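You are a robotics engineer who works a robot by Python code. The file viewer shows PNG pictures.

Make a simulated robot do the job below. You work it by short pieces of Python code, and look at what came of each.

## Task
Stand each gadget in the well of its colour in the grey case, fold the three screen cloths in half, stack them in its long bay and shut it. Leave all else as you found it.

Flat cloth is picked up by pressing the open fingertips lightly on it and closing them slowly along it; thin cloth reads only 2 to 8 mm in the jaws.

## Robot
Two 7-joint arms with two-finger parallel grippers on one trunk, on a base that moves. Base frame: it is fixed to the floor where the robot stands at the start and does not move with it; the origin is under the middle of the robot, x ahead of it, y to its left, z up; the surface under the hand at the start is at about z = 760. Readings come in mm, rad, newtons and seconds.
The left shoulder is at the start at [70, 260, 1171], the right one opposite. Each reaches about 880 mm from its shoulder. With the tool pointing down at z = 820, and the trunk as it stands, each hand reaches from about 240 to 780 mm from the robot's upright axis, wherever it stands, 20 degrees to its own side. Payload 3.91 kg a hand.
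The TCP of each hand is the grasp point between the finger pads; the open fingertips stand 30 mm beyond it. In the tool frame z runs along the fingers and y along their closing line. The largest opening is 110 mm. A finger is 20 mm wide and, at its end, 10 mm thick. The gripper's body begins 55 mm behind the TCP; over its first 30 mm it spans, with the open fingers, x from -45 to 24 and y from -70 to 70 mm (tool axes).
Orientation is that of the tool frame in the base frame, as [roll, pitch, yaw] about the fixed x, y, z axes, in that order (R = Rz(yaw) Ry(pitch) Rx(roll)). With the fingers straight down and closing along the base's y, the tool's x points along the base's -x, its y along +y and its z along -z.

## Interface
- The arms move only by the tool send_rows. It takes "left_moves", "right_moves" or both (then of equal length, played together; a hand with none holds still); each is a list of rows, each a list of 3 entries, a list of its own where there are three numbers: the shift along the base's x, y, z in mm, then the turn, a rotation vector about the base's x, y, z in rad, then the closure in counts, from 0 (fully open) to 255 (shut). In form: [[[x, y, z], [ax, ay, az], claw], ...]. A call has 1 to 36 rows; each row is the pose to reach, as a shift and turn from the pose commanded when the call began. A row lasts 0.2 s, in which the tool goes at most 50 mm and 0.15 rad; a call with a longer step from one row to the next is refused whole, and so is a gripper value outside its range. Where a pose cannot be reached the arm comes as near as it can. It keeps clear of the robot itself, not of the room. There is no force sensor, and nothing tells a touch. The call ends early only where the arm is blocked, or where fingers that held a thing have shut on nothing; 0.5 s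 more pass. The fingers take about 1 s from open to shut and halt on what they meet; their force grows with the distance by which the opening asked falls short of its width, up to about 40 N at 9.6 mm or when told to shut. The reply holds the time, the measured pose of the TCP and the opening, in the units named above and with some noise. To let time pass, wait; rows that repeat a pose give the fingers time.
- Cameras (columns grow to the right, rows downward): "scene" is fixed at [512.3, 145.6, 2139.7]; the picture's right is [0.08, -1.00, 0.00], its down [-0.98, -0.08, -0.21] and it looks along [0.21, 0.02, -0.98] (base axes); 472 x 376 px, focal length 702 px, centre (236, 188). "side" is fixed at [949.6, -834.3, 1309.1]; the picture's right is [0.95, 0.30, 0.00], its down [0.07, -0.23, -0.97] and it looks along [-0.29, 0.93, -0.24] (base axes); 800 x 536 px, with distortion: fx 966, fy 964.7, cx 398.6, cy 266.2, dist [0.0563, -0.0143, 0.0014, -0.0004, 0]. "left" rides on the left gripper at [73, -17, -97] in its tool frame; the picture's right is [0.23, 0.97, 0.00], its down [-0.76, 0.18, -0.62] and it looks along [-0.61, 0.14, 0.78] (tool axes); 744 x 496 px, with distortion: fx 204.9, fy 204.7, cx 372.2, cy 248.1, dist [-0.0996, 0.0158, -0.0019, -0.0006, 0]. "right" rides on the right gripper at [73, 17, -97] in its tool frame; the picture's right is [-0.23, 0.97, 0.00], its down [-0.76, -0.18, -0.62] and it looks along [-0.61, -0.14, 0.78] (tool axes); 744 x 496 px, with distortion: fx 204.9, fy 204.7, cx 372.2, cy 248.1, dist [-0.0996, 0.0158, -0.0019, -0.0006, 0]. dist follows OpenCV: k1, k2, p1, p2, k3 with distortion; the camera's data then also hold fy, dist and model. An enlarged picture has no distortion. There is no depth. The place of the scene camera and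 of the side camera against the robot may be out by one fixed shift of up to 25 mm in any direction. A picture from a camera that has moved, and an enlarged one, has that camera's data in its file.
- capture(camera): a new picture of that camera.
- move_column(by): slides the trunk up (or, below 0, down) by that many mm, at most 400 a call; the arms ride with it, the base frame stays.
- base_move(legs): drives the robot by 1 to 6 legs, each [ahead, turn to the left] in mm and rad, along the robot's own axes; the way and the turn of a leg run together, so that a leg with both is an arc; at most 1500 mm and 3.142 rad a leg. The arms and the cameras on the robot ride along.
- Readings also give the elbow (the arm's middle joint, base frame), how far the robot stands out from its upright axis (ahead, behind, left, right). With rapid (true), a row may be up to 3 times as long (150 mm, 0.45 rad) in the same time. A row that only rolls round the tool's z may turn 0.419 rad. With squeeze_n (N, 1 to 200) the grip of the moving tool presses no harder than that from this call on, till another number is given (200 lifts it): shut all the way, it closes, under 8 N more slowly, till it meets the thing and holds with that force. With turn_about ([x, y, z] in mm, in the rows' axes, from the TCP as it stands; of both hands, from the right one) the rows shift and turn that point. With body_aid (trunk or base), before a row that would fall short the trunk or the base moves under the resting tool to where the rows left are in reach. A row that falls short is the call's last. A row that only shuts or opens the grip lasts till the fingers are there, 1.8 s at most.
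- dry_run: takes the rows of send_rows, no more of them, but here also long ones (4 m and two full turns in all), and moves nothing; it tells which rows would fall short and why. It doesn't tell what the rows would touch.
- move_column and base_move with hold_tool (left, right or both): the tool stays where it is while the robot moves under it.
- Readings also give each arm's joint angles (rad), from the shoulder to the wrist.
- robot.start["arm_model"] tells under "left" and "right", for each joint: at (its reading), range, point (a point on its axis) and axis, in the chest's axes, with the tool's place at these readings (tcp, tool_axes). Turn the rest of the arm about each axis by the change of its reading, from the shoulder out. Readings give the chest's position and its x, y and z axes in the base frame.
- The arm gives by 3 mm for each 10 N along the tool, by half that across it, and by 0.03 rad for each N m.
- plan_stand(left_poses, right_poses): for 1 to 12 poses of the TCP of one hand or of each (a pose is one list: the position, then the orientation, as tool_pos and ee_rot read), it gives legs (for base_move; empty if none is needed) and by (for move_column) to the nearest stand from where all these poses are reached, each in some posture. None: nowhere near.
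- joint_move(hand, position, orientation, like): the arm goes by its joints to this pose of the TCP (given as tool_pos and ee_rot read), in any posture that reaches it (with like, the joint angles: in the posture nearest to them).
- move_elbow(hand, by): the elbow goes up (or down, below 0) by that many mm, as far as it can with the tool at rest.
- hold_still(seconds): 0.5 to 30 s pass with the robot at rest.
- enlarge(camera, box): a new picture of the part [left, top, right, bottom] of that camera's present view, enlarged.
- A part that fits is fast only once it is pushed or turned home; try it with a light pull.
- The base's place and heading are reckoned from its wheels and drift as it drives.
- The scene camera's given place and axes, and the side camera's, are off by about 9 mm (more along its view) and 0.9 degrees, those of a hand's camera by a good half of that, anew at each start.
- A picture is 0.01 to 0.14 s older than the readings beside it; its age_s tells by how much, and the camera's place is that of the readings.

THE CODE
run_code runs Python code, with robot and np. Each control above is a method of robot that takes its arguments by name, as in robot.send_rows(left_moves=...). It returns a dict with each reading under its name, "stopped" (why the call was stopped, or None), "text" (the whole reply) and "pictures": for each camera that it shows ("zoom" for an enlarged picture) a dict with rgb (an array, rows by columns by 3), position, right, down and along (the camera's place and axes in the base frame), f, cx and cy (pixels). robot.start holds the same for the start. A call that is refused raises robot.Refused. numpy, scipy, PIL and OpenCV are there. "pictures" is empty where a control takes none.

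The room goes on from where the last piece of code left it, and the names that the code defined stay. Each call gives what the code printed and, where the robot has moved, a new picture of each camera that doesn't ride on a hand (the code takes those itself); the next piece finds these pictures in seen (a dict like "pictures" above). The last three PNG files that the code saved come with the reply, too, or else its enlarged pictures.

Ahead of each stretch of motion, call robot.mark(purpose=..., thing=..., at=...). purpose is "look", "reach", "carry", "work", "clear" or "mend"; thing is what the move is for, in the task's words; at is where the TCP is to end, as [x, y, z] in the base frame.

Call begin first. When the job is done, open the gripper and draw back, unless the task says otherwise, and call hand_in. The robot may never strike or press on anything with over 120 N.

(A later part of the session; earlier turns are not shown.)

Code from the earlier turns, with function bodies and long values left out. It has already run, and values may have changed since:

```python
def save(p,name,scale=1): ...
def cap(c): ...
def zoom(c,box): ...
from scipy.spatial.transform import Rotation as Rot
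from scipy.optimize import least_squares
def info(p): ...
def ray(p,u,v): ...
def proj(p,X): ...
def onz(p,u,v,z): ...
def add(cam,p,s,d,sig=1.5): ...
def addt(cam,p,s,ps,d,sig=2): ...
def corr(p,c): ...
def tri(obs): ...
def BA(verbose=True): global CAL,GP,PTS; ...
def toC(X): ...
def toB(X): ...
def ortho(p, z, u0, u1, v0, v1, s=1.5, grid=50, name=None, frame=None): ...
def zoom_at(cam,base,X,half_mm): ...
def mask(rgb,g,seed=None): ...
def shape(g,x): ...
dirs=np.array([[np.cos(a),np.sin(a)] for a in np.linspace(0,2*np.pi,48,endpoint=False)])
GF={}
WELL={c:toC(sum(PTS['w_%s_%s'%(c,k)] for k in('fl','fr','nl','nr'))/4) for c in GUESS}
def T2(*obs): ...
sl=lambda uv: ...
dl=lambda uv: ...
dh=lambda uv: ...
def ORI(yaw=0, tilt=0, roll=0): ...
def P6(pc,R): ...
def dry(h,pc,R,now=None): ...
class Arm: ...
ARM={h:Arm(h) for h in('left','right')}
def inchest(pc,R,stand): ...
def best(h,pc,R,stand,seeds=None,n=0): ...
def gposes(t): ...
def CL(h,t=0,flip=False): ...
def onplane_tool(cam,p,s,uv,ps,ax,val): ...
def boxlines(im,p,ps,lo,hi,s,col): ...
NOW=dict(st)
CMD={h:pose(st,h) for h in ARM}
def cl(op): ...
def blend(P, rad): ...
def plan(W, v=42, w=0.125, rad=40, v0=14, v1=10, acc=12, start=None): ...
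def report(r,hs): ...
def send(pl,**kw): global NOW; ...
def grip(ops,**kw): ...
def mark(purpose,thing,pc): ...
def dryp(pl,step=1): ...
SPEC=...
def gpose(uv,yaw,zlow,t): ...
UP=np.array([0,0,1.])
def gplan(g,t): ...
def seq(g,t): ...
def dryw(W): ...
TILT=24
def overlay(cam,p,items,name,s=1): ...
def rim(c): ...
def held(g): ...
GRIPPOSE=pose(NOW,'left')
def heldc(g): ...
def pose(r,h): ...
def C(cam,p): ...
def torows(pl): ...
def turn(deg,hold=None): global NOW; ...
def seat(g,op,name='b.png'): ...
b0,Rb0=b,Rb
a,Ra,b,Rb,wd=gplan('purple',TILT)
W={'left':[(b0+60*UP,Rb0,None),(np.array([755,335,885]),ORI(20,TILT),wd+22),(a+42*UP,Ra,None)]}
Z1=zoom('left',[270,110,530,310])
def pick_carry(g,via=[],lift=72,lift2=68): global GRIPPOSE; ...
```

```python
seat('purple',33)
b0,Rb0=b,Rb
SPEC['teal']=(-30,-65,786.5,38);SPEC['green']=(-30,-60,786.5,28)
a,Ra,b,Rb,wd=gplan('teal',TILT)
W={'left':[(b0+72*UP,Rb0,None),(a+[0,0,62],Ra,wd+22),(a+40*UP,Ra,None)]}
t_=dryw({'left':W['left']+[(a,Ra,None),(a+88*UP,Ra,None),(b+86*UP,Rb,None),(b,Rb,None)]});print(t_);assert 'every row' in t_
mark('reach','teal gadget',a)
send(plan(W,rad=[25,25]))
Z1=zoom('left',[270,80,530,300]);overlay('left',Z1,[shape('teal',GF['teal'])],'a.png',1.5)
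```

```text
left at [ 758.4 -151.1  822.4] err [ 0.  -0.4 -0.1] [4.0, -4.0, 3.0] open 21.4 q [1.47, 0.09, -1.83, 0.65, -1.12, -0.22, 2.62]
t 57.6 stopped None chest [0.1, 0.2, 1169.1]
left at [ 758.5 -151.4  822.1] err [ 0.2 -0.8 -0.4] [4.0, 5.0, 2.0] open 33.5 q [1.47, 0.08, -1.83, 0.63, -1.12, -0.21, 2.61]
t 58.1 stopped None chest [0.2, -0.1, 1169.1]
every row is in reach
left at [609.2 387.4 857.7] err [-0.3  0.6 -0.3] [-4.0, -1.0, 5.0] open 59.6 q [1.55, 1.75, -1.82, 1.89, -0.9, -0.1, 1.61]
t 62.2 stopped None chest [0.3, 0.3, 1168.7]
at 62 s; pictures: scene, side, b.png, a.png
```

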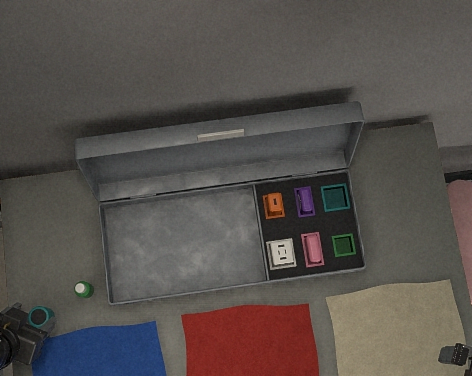

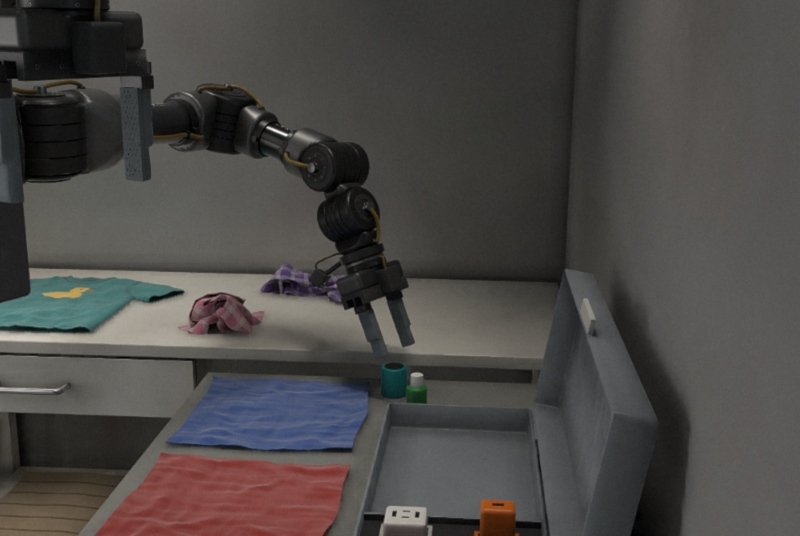

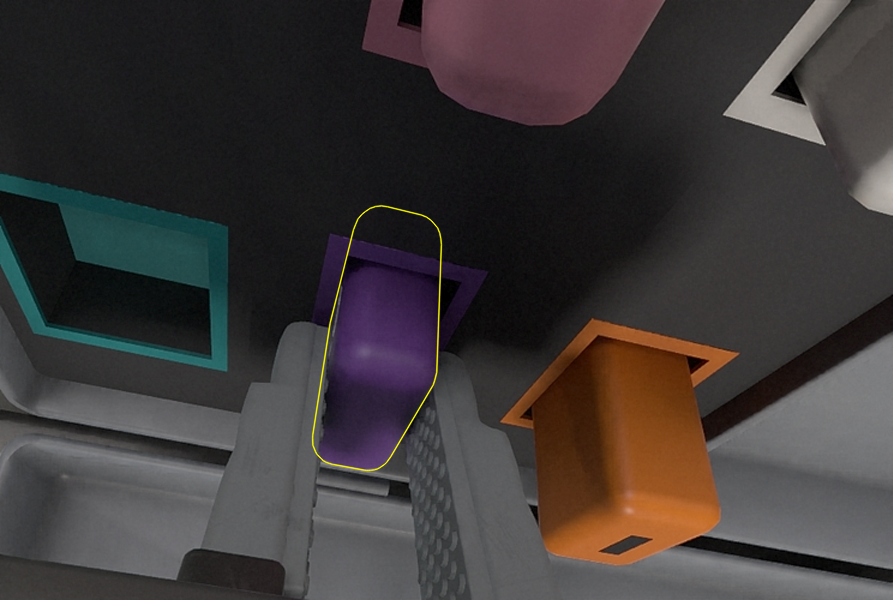

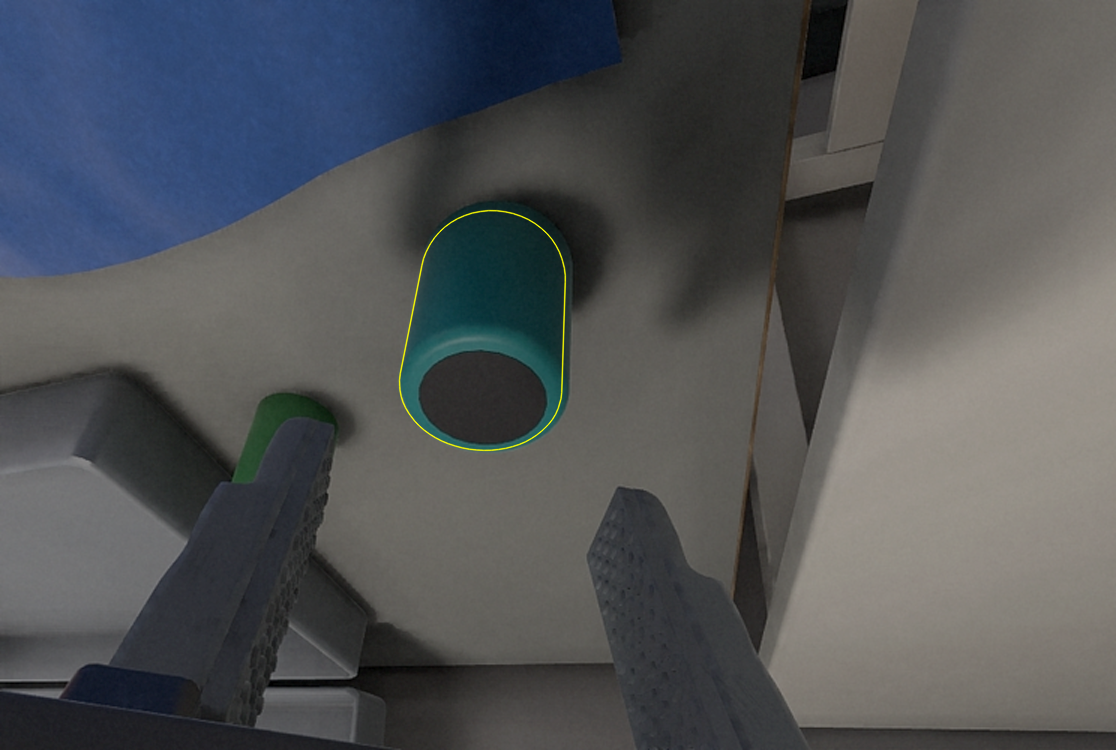

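```python
def refit(g,Z,free=(0,1,3)):
    m=mask(Z['rgb'],g);yy,xx=np.nonzero(m);p=C('left',Z);s_=(np.c_[xx,yy]+.5).dot(dirs.T).max(0);x0=GF[g].copy()
    def f(y):
        x=x0.copy();x[list(free)]=y;return (proj(p,shape(g,x))@dirs.T).max(0)-s_
    s=least_squares(f,x0[list(free)],loss='soft_l1');x0[list(free)]=s.x;print(x0,np.sqrt(np.mean(s.fun**2)));return x0
GF['teal']=refit('teal',Z1)
assert abs(GF['teal'][3]-40)<1.5
a,Ra,b,Rb,wd=gplan('teal',TILT);wd=40
pick_carry('teal',lift=84,lift2=84)
```

```text
[616.8 383.1   0.   39.1  38.  760.  805.    3. ] 1.451617373999245
left at [608.9 387.7 818.3] err [-0.2  0.2  0.3] [-2.0, -2.0, 6.0] open 59.6 q [1.48, 1.71, -1.92, 1.84, -0.72, -0.12, 1.59]
t 63.2 stopped None chest [0.2, 0.3, 1168.7]
left at [609.2 387.9 817.9] err [ 0.2  0.3 -0.1] [0.0, -0.0, -3.0] open 38.7 q [1.48, 1.71, -1.92, 1.84, -0.72, -0.12, 1.58]
t 65.6 stopped None chest [0.1, 0.2, 1168.7]
left at [ 763.6 -205.   852.9] err [ 0.1 -0.6 -0.1] [2.0, 4.0, -2.0] open 38.7 q [1.5, 0.05, -1.95, 0.4, -0.92, 0.4, 1.46]
t 70.1 stopped None chest [0.4, -0.1, 1168.0]
[-0.4 -0.6  7.9]
at 70 s; pictures: scene, side, a.png
```

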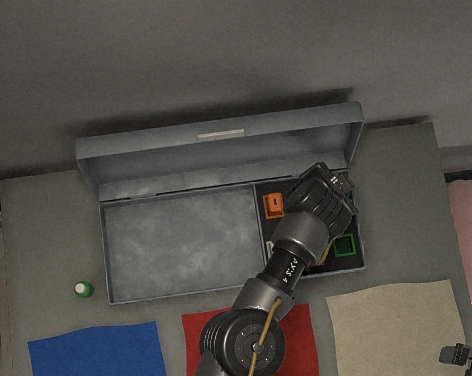

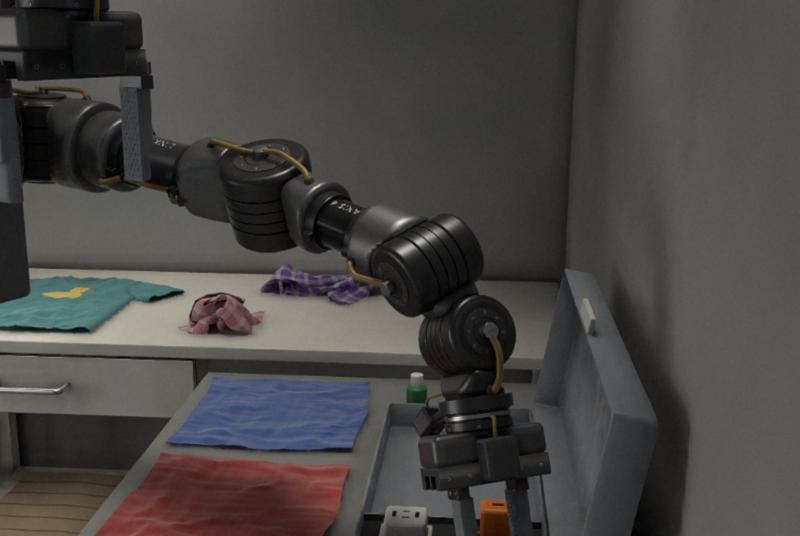

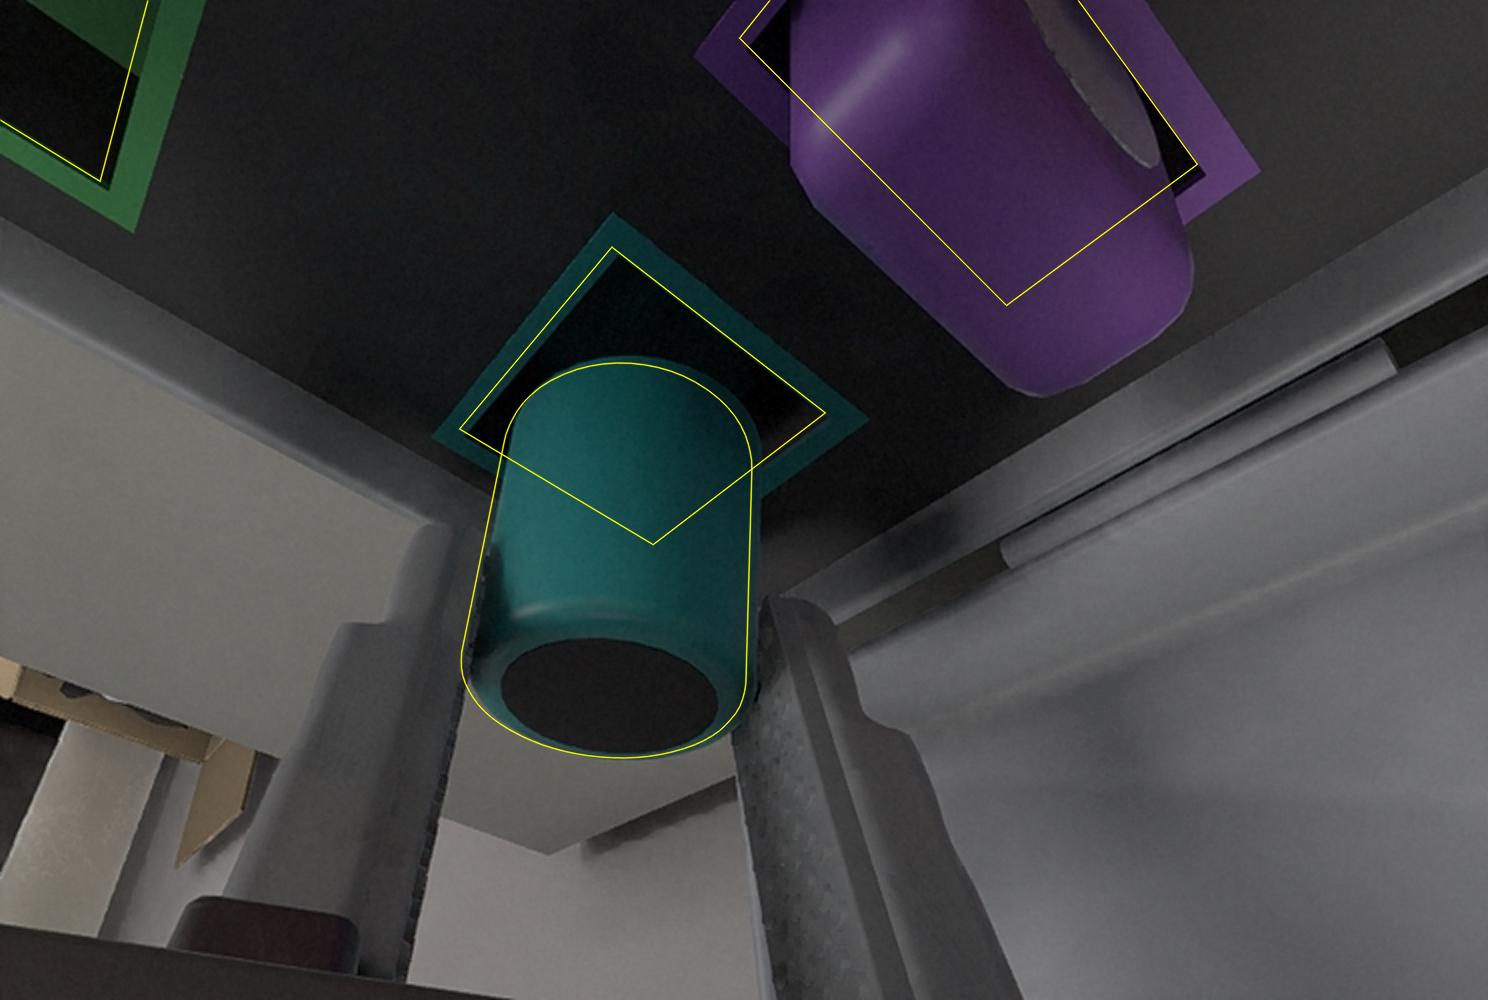

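```python
Z2=zoom('left',[270,100,530,300]);q=C('left',Z2)
d=[toC(onz(q,uv[0]/2,uv[1]/2,787)-PTS[n]) for n,uv in(('w_teal_nl',(613,212)),('w_teal_fl',(868,420)),('w_teal_nr',(431,437)),('w_purple_fl',(1260,171)),('w_green_fr',(134,233)))]
print(np.array(d));dw=np.mean(d,0)
lid_=toC(onz(q,608/2,695/2,toC(held('teal'))[:,2].max()));print('top centre',lid_-WELL['teal'])
cor=np.clip(WELL['teal']+dw-lid_,-1.5,1.5)*[1,1,0];print(cor)
b=b+cor
seat('teal',47)
b0,Rb0=b,Rb
GF['green'][3]=29.5
a,Ra,b,Rb,wd=gplan('green',TILT)
W={'left':[(b0+72*UP,Rb0,None),(a+[0,0,72],Ra,wd+22),(a+48*UP,Ra,None)]}
t_=dryw({'left':W['left']+[(a,Ra,None),(a+72*UP,Ra,None),(b+70*UP,Rb,None),(b,Rb,None)]});print(t_);assert 'every row' in t_
mark('reach','green gadget',a)
send(plan(W,rad=[25,22]))
Z1=zoom('left',[270,80,530,300]);overlay('left',Z1,[shape('green',GF['green'])],'a.png',1.5)
```

```text
[[ 1.4 -0.3 -0. ]
 [ 1.8 -0.7  0. ]
 [ 1.3 -0.7  0. ]
 [ 1.9 -0.1 -0. ]
 [ 1.2 -0.6 -0. ]]
top centre [-0.1  0.9 53. ]
[ 1.5 -1.4 -0. ]
left at [ 765.2 -205.6  822.2] err [0.2 0.1 0.2] [2.0, 4.0, -2.0] open 38.7 q [1.44, -0.01, -2.12, 0.28, -0.8, 0.54, 1.54]
t 71.4 stopped None chest [0.3, 0.1, 1168.0]
left at [ 765.3 -205.9  822. ] err [ 0.3 -0.1  0. ] [2.0, 4.0, -2.0] open 46.6 q [1.44, -0.02, -2.13, 0.28, -0.79, 0.55, 1.55]
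t 71.9 stopped None chest [0.3, -0.1, 1168.0]
every row is in reach
left at [649.6 301.5 866.4] err [-0.3  0.   0.4] [2.0, 1.0, 2.0] open 49.7 q [1.47, 1.53, -1.69, 1.9, -0.96, -0.19, 1.83]
t 75.8 stopped None chest [0.2, 0.1, 1168.1]
at 76 s; pictures: scene, side, b.png, a.png
```

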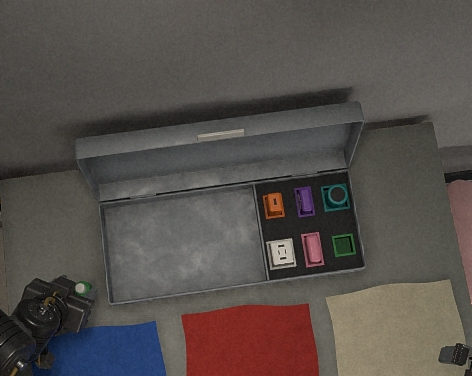

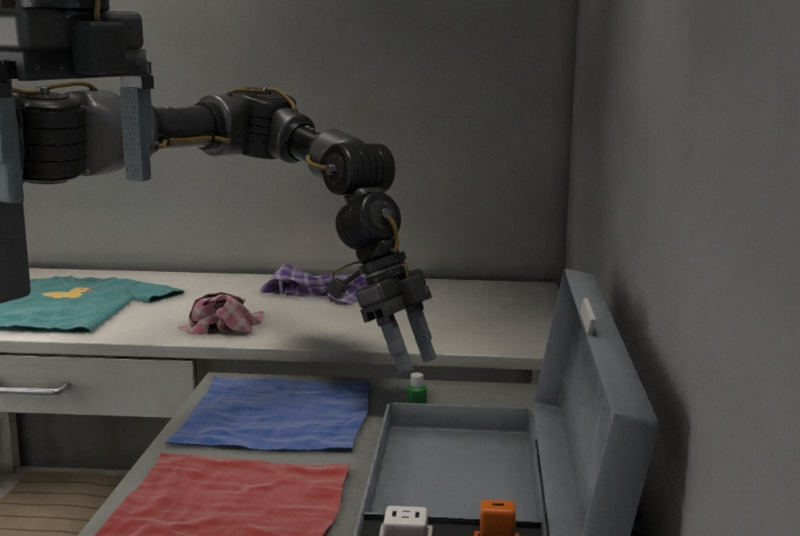

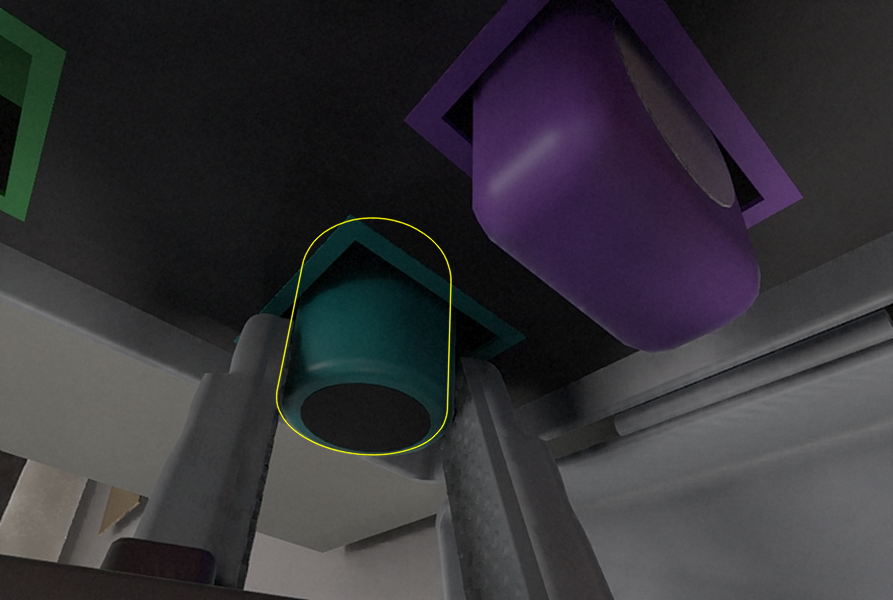

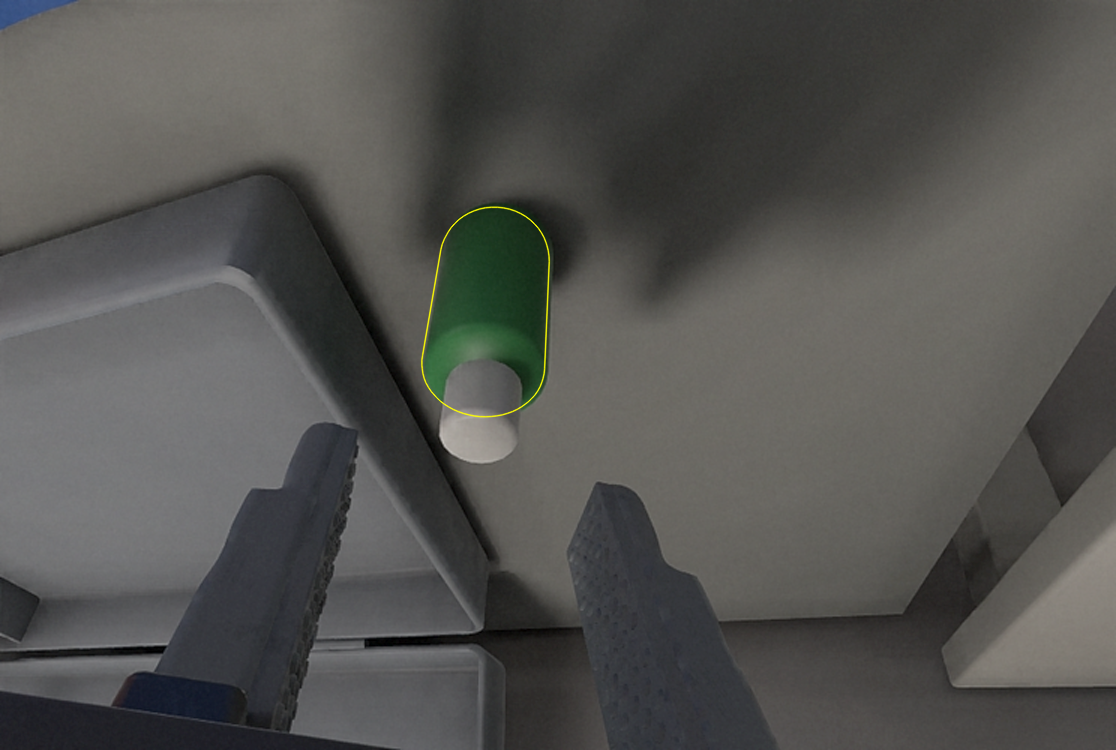

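```python
def pick_carry(g,via=[],lift=72,lift2=68,sq=15):
    global GRIPPOSE,Z2
    send(plan({'left':[(a,Ra,None)]},v=25,v1=5))
    grip({'left':0},squeeze_n=sq)
    GRIPPOSE=pose(NOW,'left')
    assert wd-5<NOW['left_opening']<wd+4
    mark('carry',g+' gadget',b)
    send(plan({'left':[(a+lift*UP,Ra,None)]+via+[(b+lift2*UP,Rb,None),(b+31*UP,Rb,None)]},rad=[30]+[50]*len(via)+[28]))
    Z2=zoom('left',[270,100,530,300]);overlay('left',Z2,[held(g)]+[rim(c) for c in WELL],'a.png',2)
    print(heldc(g)-WELL[g])
b=b+[1.0,-0.5,0];wd=29.5
pick_carry('green',lift=70,lift2=70,sq=10)
```

```text
left at [649.7 301.9 817.8] err [-0.2  0.4 -0.2] [2.0, 1.0, 2.0] open 49.7 q [1.36, 1.49, -1.75, 1.84, -0.79, -0.22, 1.78]
t 77.0 stopped None chest [0.3, 0.3, 1168.1]
left at [650.  301.9 817.8] err [ 0.1  0.4 -0.2] [0.0, 2.0, 1.0] open 29.0 q [1.35, 1.49, -1.74, 1.84, -0.79, -0.22, 1.78]
t 79.0 stopped None chest [0.2, 0.3, 1168.1]
left at [ 667.7 -205.4  852.7] err [-0.4 -0.1 -0.3] [-0.0, -5.0, -4.0] open 29.0 q [1.51, 0.31, -1.74, 1.22, -0.98, -0.12, 1.88]
t 82.9 stopped None chest [0.3, -0.1, 1168.6]
[ 0.6 -1.   7.9]
at 83 s; pictures: scene, side, a.png
```

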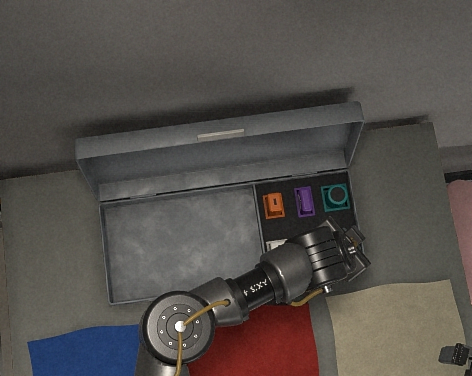

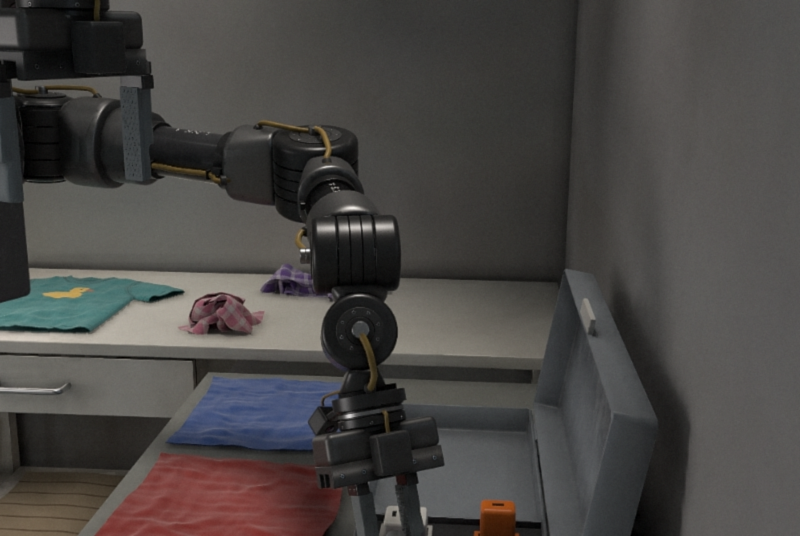

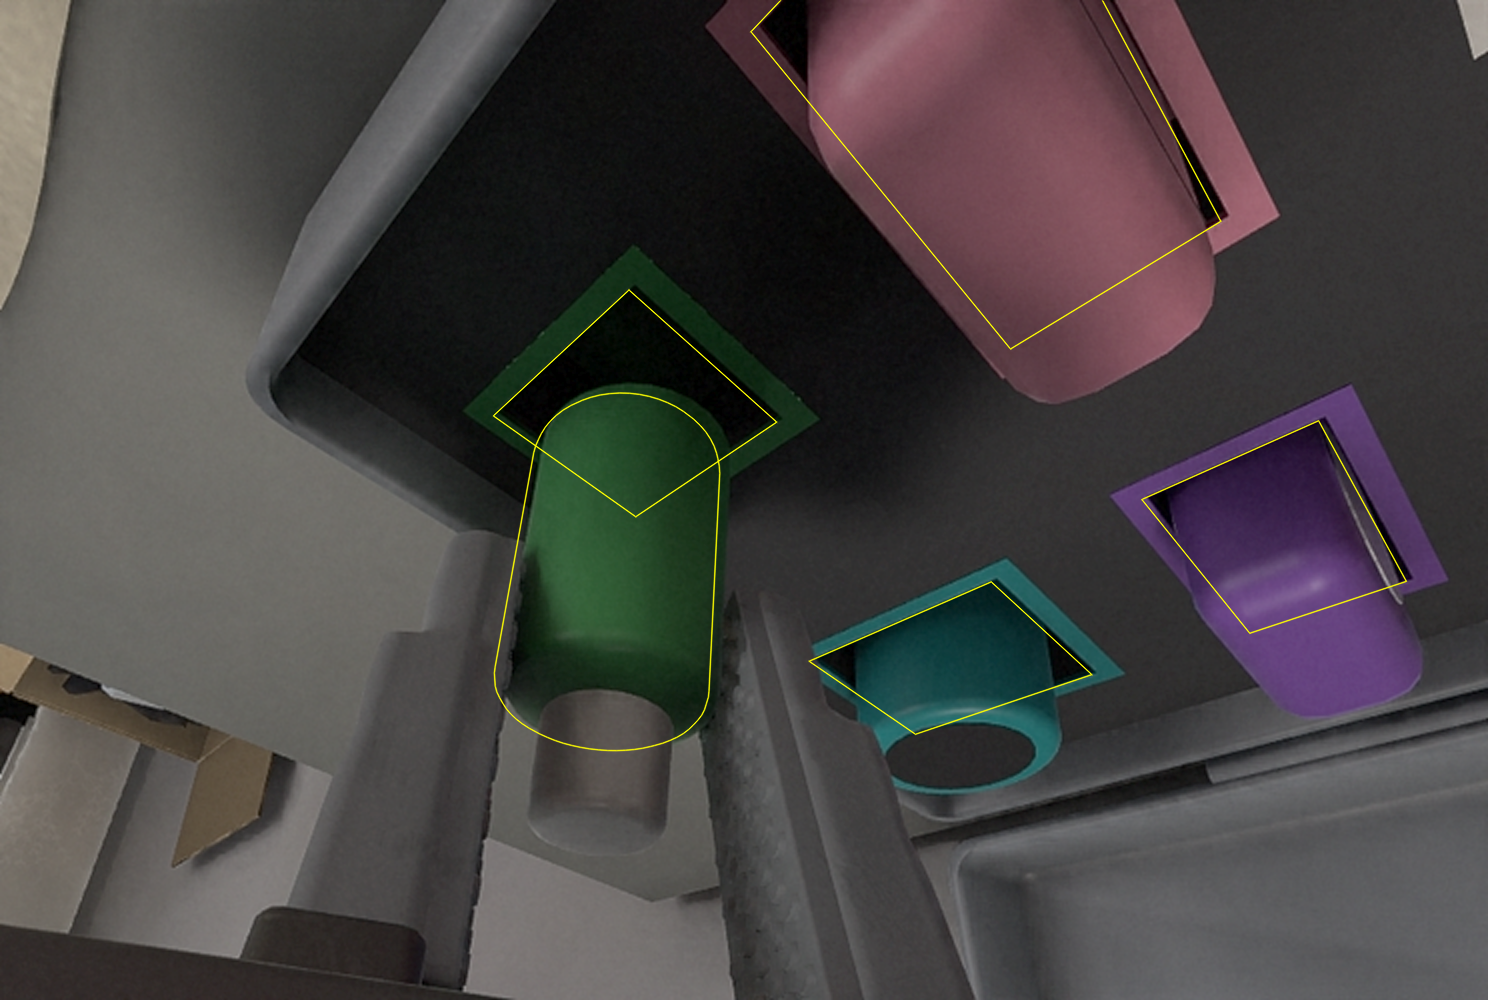

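```python
seat('green',38)
R5=cap('right')
ortho(C('right',R5),762,250,680,-480,200,2.2,name='a.png');save(R5,'c.png',1.5)
```

```text
left at [ 668.2 -205.7  822. ] err [ 0.2 -0.4  0. ] [-1.0, -3.0, -3.0] open 29.0 q [1.46, 0.3, -1.75, 1.17, -0.93, -0.14, 1.84]
t 84.1 stopped None chest [0.3, -0.0, 1168.6]
left at [ 668.5 -205.7  821.9] err [ 0.5 -0.4 -0.1] [-1.0, -3.0, -3.0] open 38.0 q [1.46, 0.3, -1.75, 1.17, -0.93, -0.14, 1.84]
t 84.6 stopped None chest [0.3, -0.0, 1168.6]
at 85 s; pictures: scene, side, b.png, a.png, c.png
```

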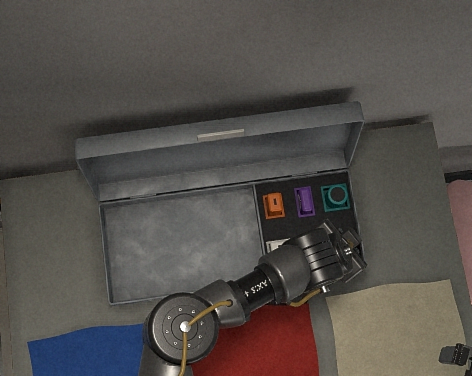

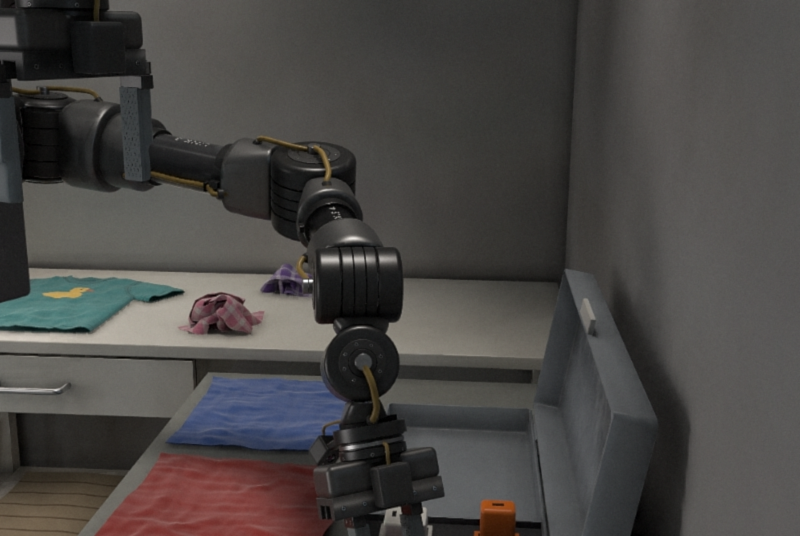

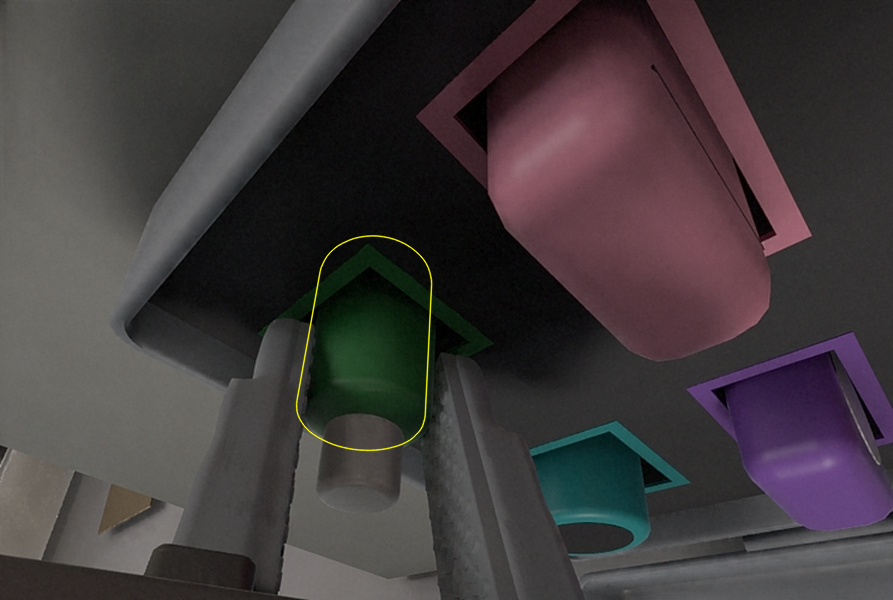

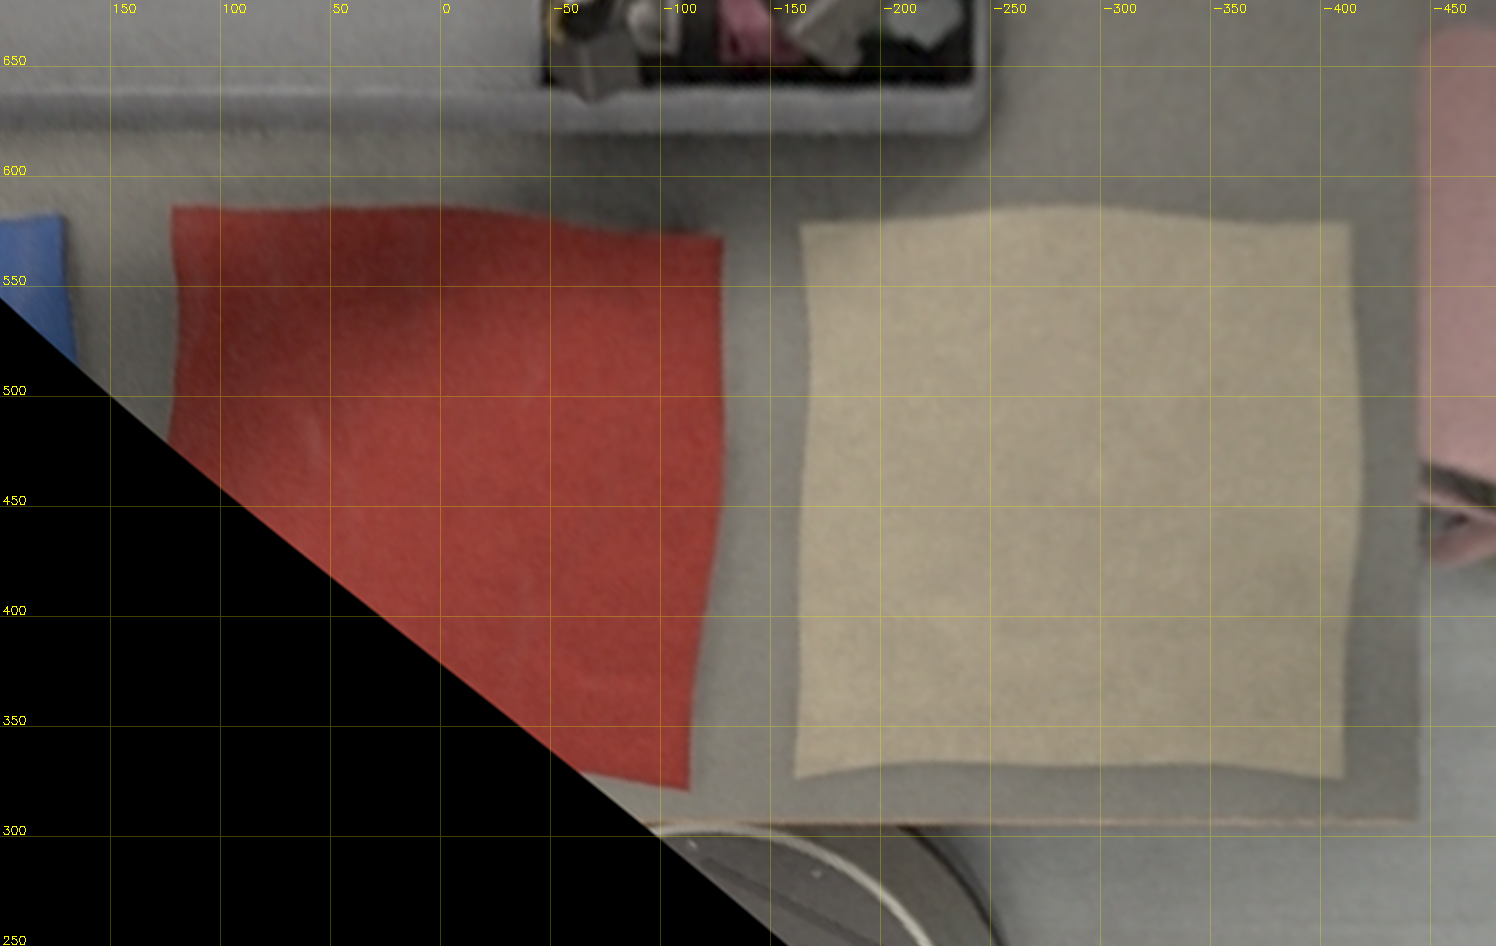

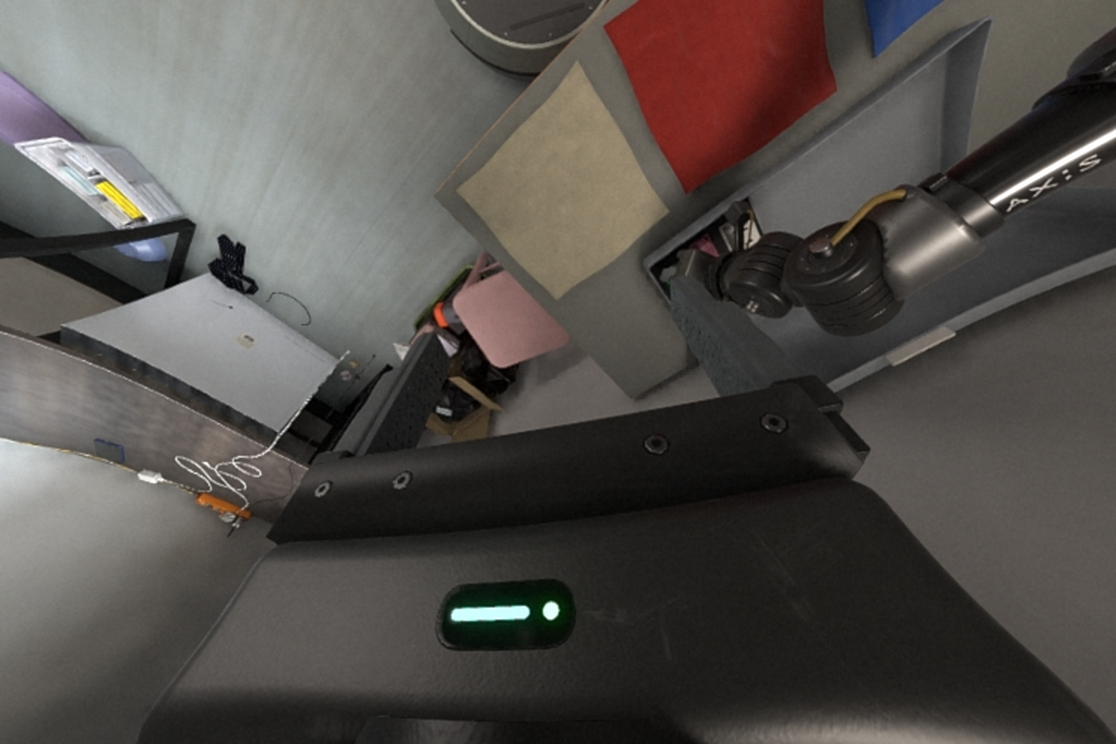

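```python
D=88;HS=(('left',1),('right',-1))
def CP(u,v,ztip,t=0,op=None,yaw=0):
    # both hands; (u,v,ztip) is the middle between the two fingertip points
    o={};Rz=Rot.from_euler('z',np.radians(yaw)).as_matrix()
    for h,s in HS:
        R=Rz@CL(h,t);o[h]=(np.array([u,v,ztip])+Rz@[0,s*D,0]-30*toC(R[:,2]),R,op)
    return o
def WW(*cps): return {h:[c[h] for c in cps] for h,_ in HS}
def simpath(W,hd,q0,start,z=1170):
    pl=plan(W,start=start);out={}
    for h in pl:
        q=q0[h];ms=[]
        for p,R,c in pl[h]:
            pp,Rr=inchest(toC(p),R,(0,0,hd,z));q,e=ARM[h].ik(pp,Rr,q,it=25,null=.1);ms.append(ARM[h].margin(q) if e<2 else -e)
        out[h]=(round(float(min(ms)),2),int(np.argmin(ms)),len(ms),np.round(q,2).tolist())
    return out
pre=CP(455,-288,800,op=56)
W={'left':[(b+62*UP,Rb,None),(pre['left'][0]+55*UP,pre['left'][1],56),pre['left']],
   'right':[(toC(CMD['right'][0])+[3,-12,-40],ORI(-12),100),(pre['right'][0]+55*UP,pre['right'][1],56),pre['right']]}
pl=plan(W,rad=[28,40]);print(len(pl['left']),dryp(pl))
print(dryw({h:W[h]+[CP(455,-288,760)[h],CP(455,-288,930)[h]] for h in W}))
qn={h:np.array(NOW[h+'_joint angles']) for h in ARM}
o=simpath(W,-27,qn,None);print(o)
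q1={h:np.array(o[h][3]) for h in o}
def ST(c): return {h:(toB(c[h][0]),c[h][1],0) for h in c}
for hd in(6,10,14,17):
    print(hd,'red',{h:v[:3] for h,v in simpath(WW(CP(455,0,760),CP(455,0,920),CP(790,96,905,30),CP(790,96,868,30),CP(690,96,780,40),CP(640,96,860,30)),hd,q1,ST(CP(455,0,800))).items()})
    print(hd,'blue',{h:v[:3] for h,v in simpath(WW(CP(455,294,800),CP(455,294,760),CP(455,294,900),CP(790,96,905,30)),hd,q1,ST(CP(640,96,860,30))).items()})
```

```text
21 left hand would fall short: row 17, 18, 19 (row 17: the arm would meet the other arm; short by 5.0 mm and 0.035 rad; another posture of the arm reaches the last pose; with body_aid the robot looks for a place from which the rows are in reach)
right hand would fall short: row 1, 2, 3, 4, 5, 6, 7, 8, 9, 10, 11, 12, 13, 14, 15, 16, 17, 18, 19, 20, 21 (row 1: joint 3, 7 at its end (1 is at the shoulder); short by 7.0 mm and 0.052 rad; another posture of the arm reaches the last pose; with body_aid the robot looks for a place from which the rows are in reach)
left hand would fall short: row 2, 5 (row 2: the arm would meet the other arm; short by 18.0 mm and 0.052 rad; the last pose is in reach with the trunk moved by 100.0 mm; with body_aid the robot looks for a place from which the rows are in reach)
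right hand would fall short: row 1, 2, 3, 4, 5 (row 1: joint 3, 7 at its end (1 is at the shoulder); short by 41.0 mm and 0.262 rad; another posture of the arm reaches the last pose; with body_aid the robot looks for a place from which the rows are in reach)
{'left': (0.3, 16, 21, [1.65, 0.02, -1.98, 1.58, -1.16, 0.08, 2.02]), 'right': (-916.05, 18, 21, [1.79, 0.15, -1.38, 2.49, -1.45, 0.01, -2.98])}
6 red {'left': (0.3, 18, 20), 'right': (-903.68, 11, 20)}
6 blue {'left': (0.21, 10, 22), 'right': (-528.31, 2, 22)}
10 red {'left': (0.16, 12, 20), 'right': (-674.72, 9, 20)}
10 blue {'left': (0.15, 21, 22), 'right': (-550.06, 2, 22)}
14 red {'left': (-128.16, 19, 20), 'right': (-729.76, 11, 20)}
14 blue {'left': (-20.82, 21, 22), 'right': (-562.51, 5, 22)}
17 red {'left': (-27.47, 12, 20), 'right': (-696.63, 12, 20)}
17 blue {'left': (-29.02, 21, 22), 'right': (-475.68, 21, 22)}
at 85 s; pictures: scene, side
```

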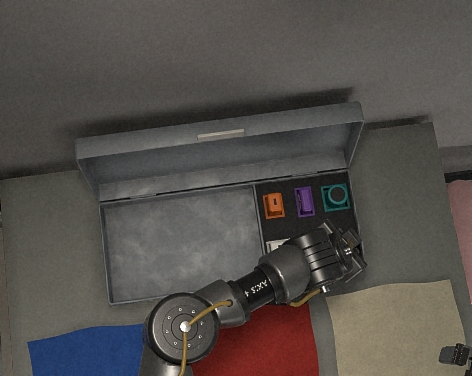

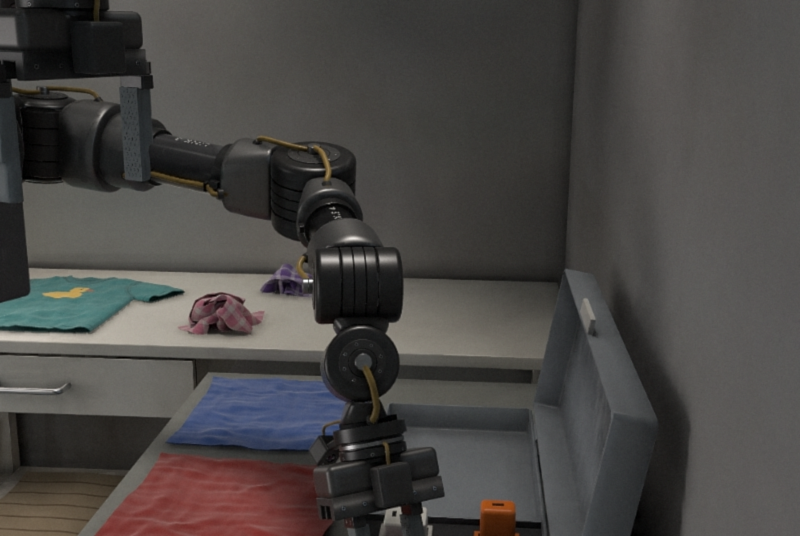

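```python
def CP(u,v,ztip,t=0,op=None,yaw=0):
    o={};Rz=Rot.from_euler('z',np.radians(yaw)).as_matrix()
    for h,s in HS:
        R=Rz@CL(h,t,flip=(FLIP and h=='right'));o[h]=(np.array([u,v,ztip])+Rz@[0,s*D,0]-30*toC(R[:,2]),R,op)
    return o
r0=toC(CMD['right'][0]);print(r0)
for FLIP in(True,False):
    pre=CP(455,-288,800,op=56);rt=pre['right'][0]+55*UP
    ys=(-45,-70) if FLIP else (-90,-190)
    W={'left':[(b+62*UP,Rb,None),((b+62*UP+pre['left'][0]+55*UP)/2,ORI(-75,12),47),(pre['left'][0]+55*UP,pre['left'][1],56),pre['left']],
       'right':[(r0+(rt-r0)*[.25,.45,.25],ORI(ys[0]),95),(r0+(rt-r0)*[.6,.9,.6],ORI(ys[1]),75),(rt,pre['right'][1],56),pre['right']]}
    print(FLIP,dryw({h:W[h]+[CP(455,-288,760)[h],CP(455,-288,930)[h]] for h in W}))
    o=simpath(W,-27,qn,None);print(o)
    q1={h:np.array(o[h][3]) for h in o}
    for hd in(4,8,12,16):
        print(hd,'red',{h:v[:3] for h,v in simpath(WW(CP(455,0,760),CP(455,0,920),CP(780,96,905,30),CP(780,96,868,30),CP(690,96,780,40),CP(660,96,840,30)),hd,q1,ST(CP(455,0,800))).items()},
          'blue',{h:v[:3] for h,v in simpath(WW(CP(455,294,800),CP(455,294,760),CP(455,294,900)),hd,q1,ST(CP(600,150,860,30))).items()})
```

```text
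[ 434.5 -296.9 1218.4]
True every row is in reach
{'left': (0.29, 9, 14, [1.65, 0.02, -1.98, 1.58, -1.16, 0.08, 2.02]), 'right': (0.02, 0, 14, [1.67, 0.18, -2.07, 1.39, -1.11, 0.18, -2.39])}
4 red {'left': (0.31, 2, 19), 'right': (0.25, 12, 19)} blue {'left': (0.2, 11, 12), 'right': (-71.71, 5, 12)}
8 red {'left': (0.31, 2, 19), 'right': (0.25, 17, 19)} blue {'left': (0.22, 10, 12), 'right': (-12.57, 6, 12)}
12 red {'left': (0.16, 12, 19), 'right': (0.24, 17, 19)} blue {'left': (0.24, 10, 12), 'right': (0.06, 6, 12)}
16 red {'left': (-6.76, 12, 19), 'right': (0.24, 17, 19)} blue {'left': (0.25, 9, 12), 'right': (0.15, 6, 12)}
False right hand would fall short: row 3, 4, 5, 6 (row 3: joint 3, 7 at its end (1 is at the shoulder); short by 60.0 mm and 2.182 rad; another posture of the arm reaches the last pose; with body_aid the robot looks for a place from which the rows are in reach)
{'left': (0.3, 34, 39, [1.65, 0.02, -1.98, 1.58, -1.16, 0.08, 2.02]), 'right': (0.02, 0, 39, [1.64, 0.2, -2.01, 1.38, -1.16, 0.15, 0.73])}
4 red {'left': (0.31, 2, 19), 'right': (0.23, 17, 19)} blue {'left': (0.2, 11, 12), 'right': (-71.95, 5, 12)}
8 red {'left': (0.31, 2, 19), 'right': (0.23, 17, 19)} blue {'left': (0.22, 10, 12), 'right': (-12.44, 6, 12)}
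12 red {'left': (0.16, 12, 19), 'right': (0.23, 17, 19)} blue {'left': (0.24, 10, 12), 'right': (0.06, 6, 12)}
16 red {'left': (-6.76, 12, 19), 'right': (0.23, 17, 19)} blue {'left': (0.25, 9, 12), 'right': (0.15, 6, 12)}
at 85 s; pictures: scene, side
```

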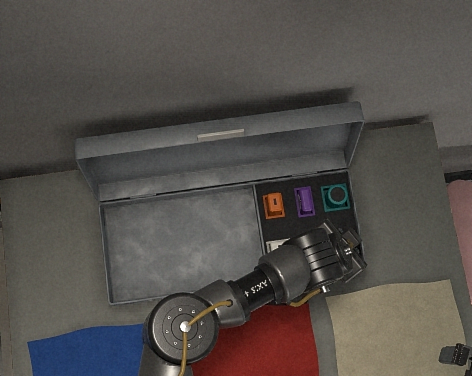

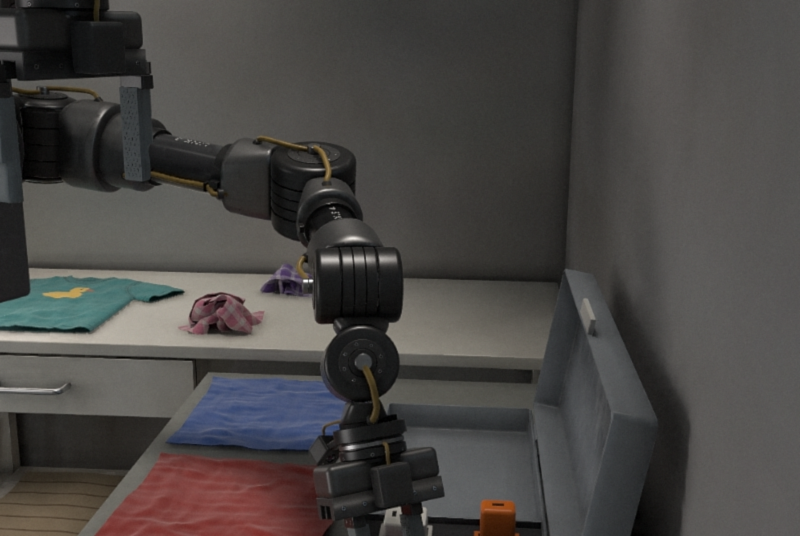

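```python
FLIP=True
UC,VC=455,-288
pre=CP(UC,VC,785,op=56);rt=pre['right'][0]+60*UP
W={'left':[(b+62*UP,Rb,None),((b+62*UP+pre['left'][0]+60*UP)/2,ORI(-75,12),47),(pre['left'][0]+60*UP,pre['left'][1],56),pre['left']],
   'right':[(np.array([440,-345,1150.]),ORI(-42),98),(np.array([447,-405,1020.]),ORI(-66),78),(rt+[0,-12,0],pre['right'][1],56),pre['right']]}
pl=plan(W,rad=[28,80,45]);t_=dryp(pl);print(len(pl['left']),t_);assert 'every row' in t_ and 'short' not in t_
mark('reach','beige screen cloth',CP(UC,VC,760)['left'][0])
send(pl,squeeze_n=200)
L6=cap('left');R6=cap('right');save(L6,'a.png',1.5);save(R6,'b.png',1.5)
```

```text
14 every row is in reach
left at [ 455.2 -200.2  815.3] err [ 0.2 -0.2  0.3] [1.0, -4.0, -0.0] open 56.0 q [1.61, 0.02, -1.97, 1.55, -1.18, 0.04, 2.0]
right at [ 455.2 -376.1  815. ] err [ 0.2 -0.1  0. ] [3.0, 4.0, -0.0] open 55.1 q [1.7, 0.15, -2.21, 1.39, -0.98, 0.23, -2.34]
t 87.9 stopped None chest [0.2, -0.1, 1169.8]
at 88 s; pictures: scene, side, a.png, b.png
```

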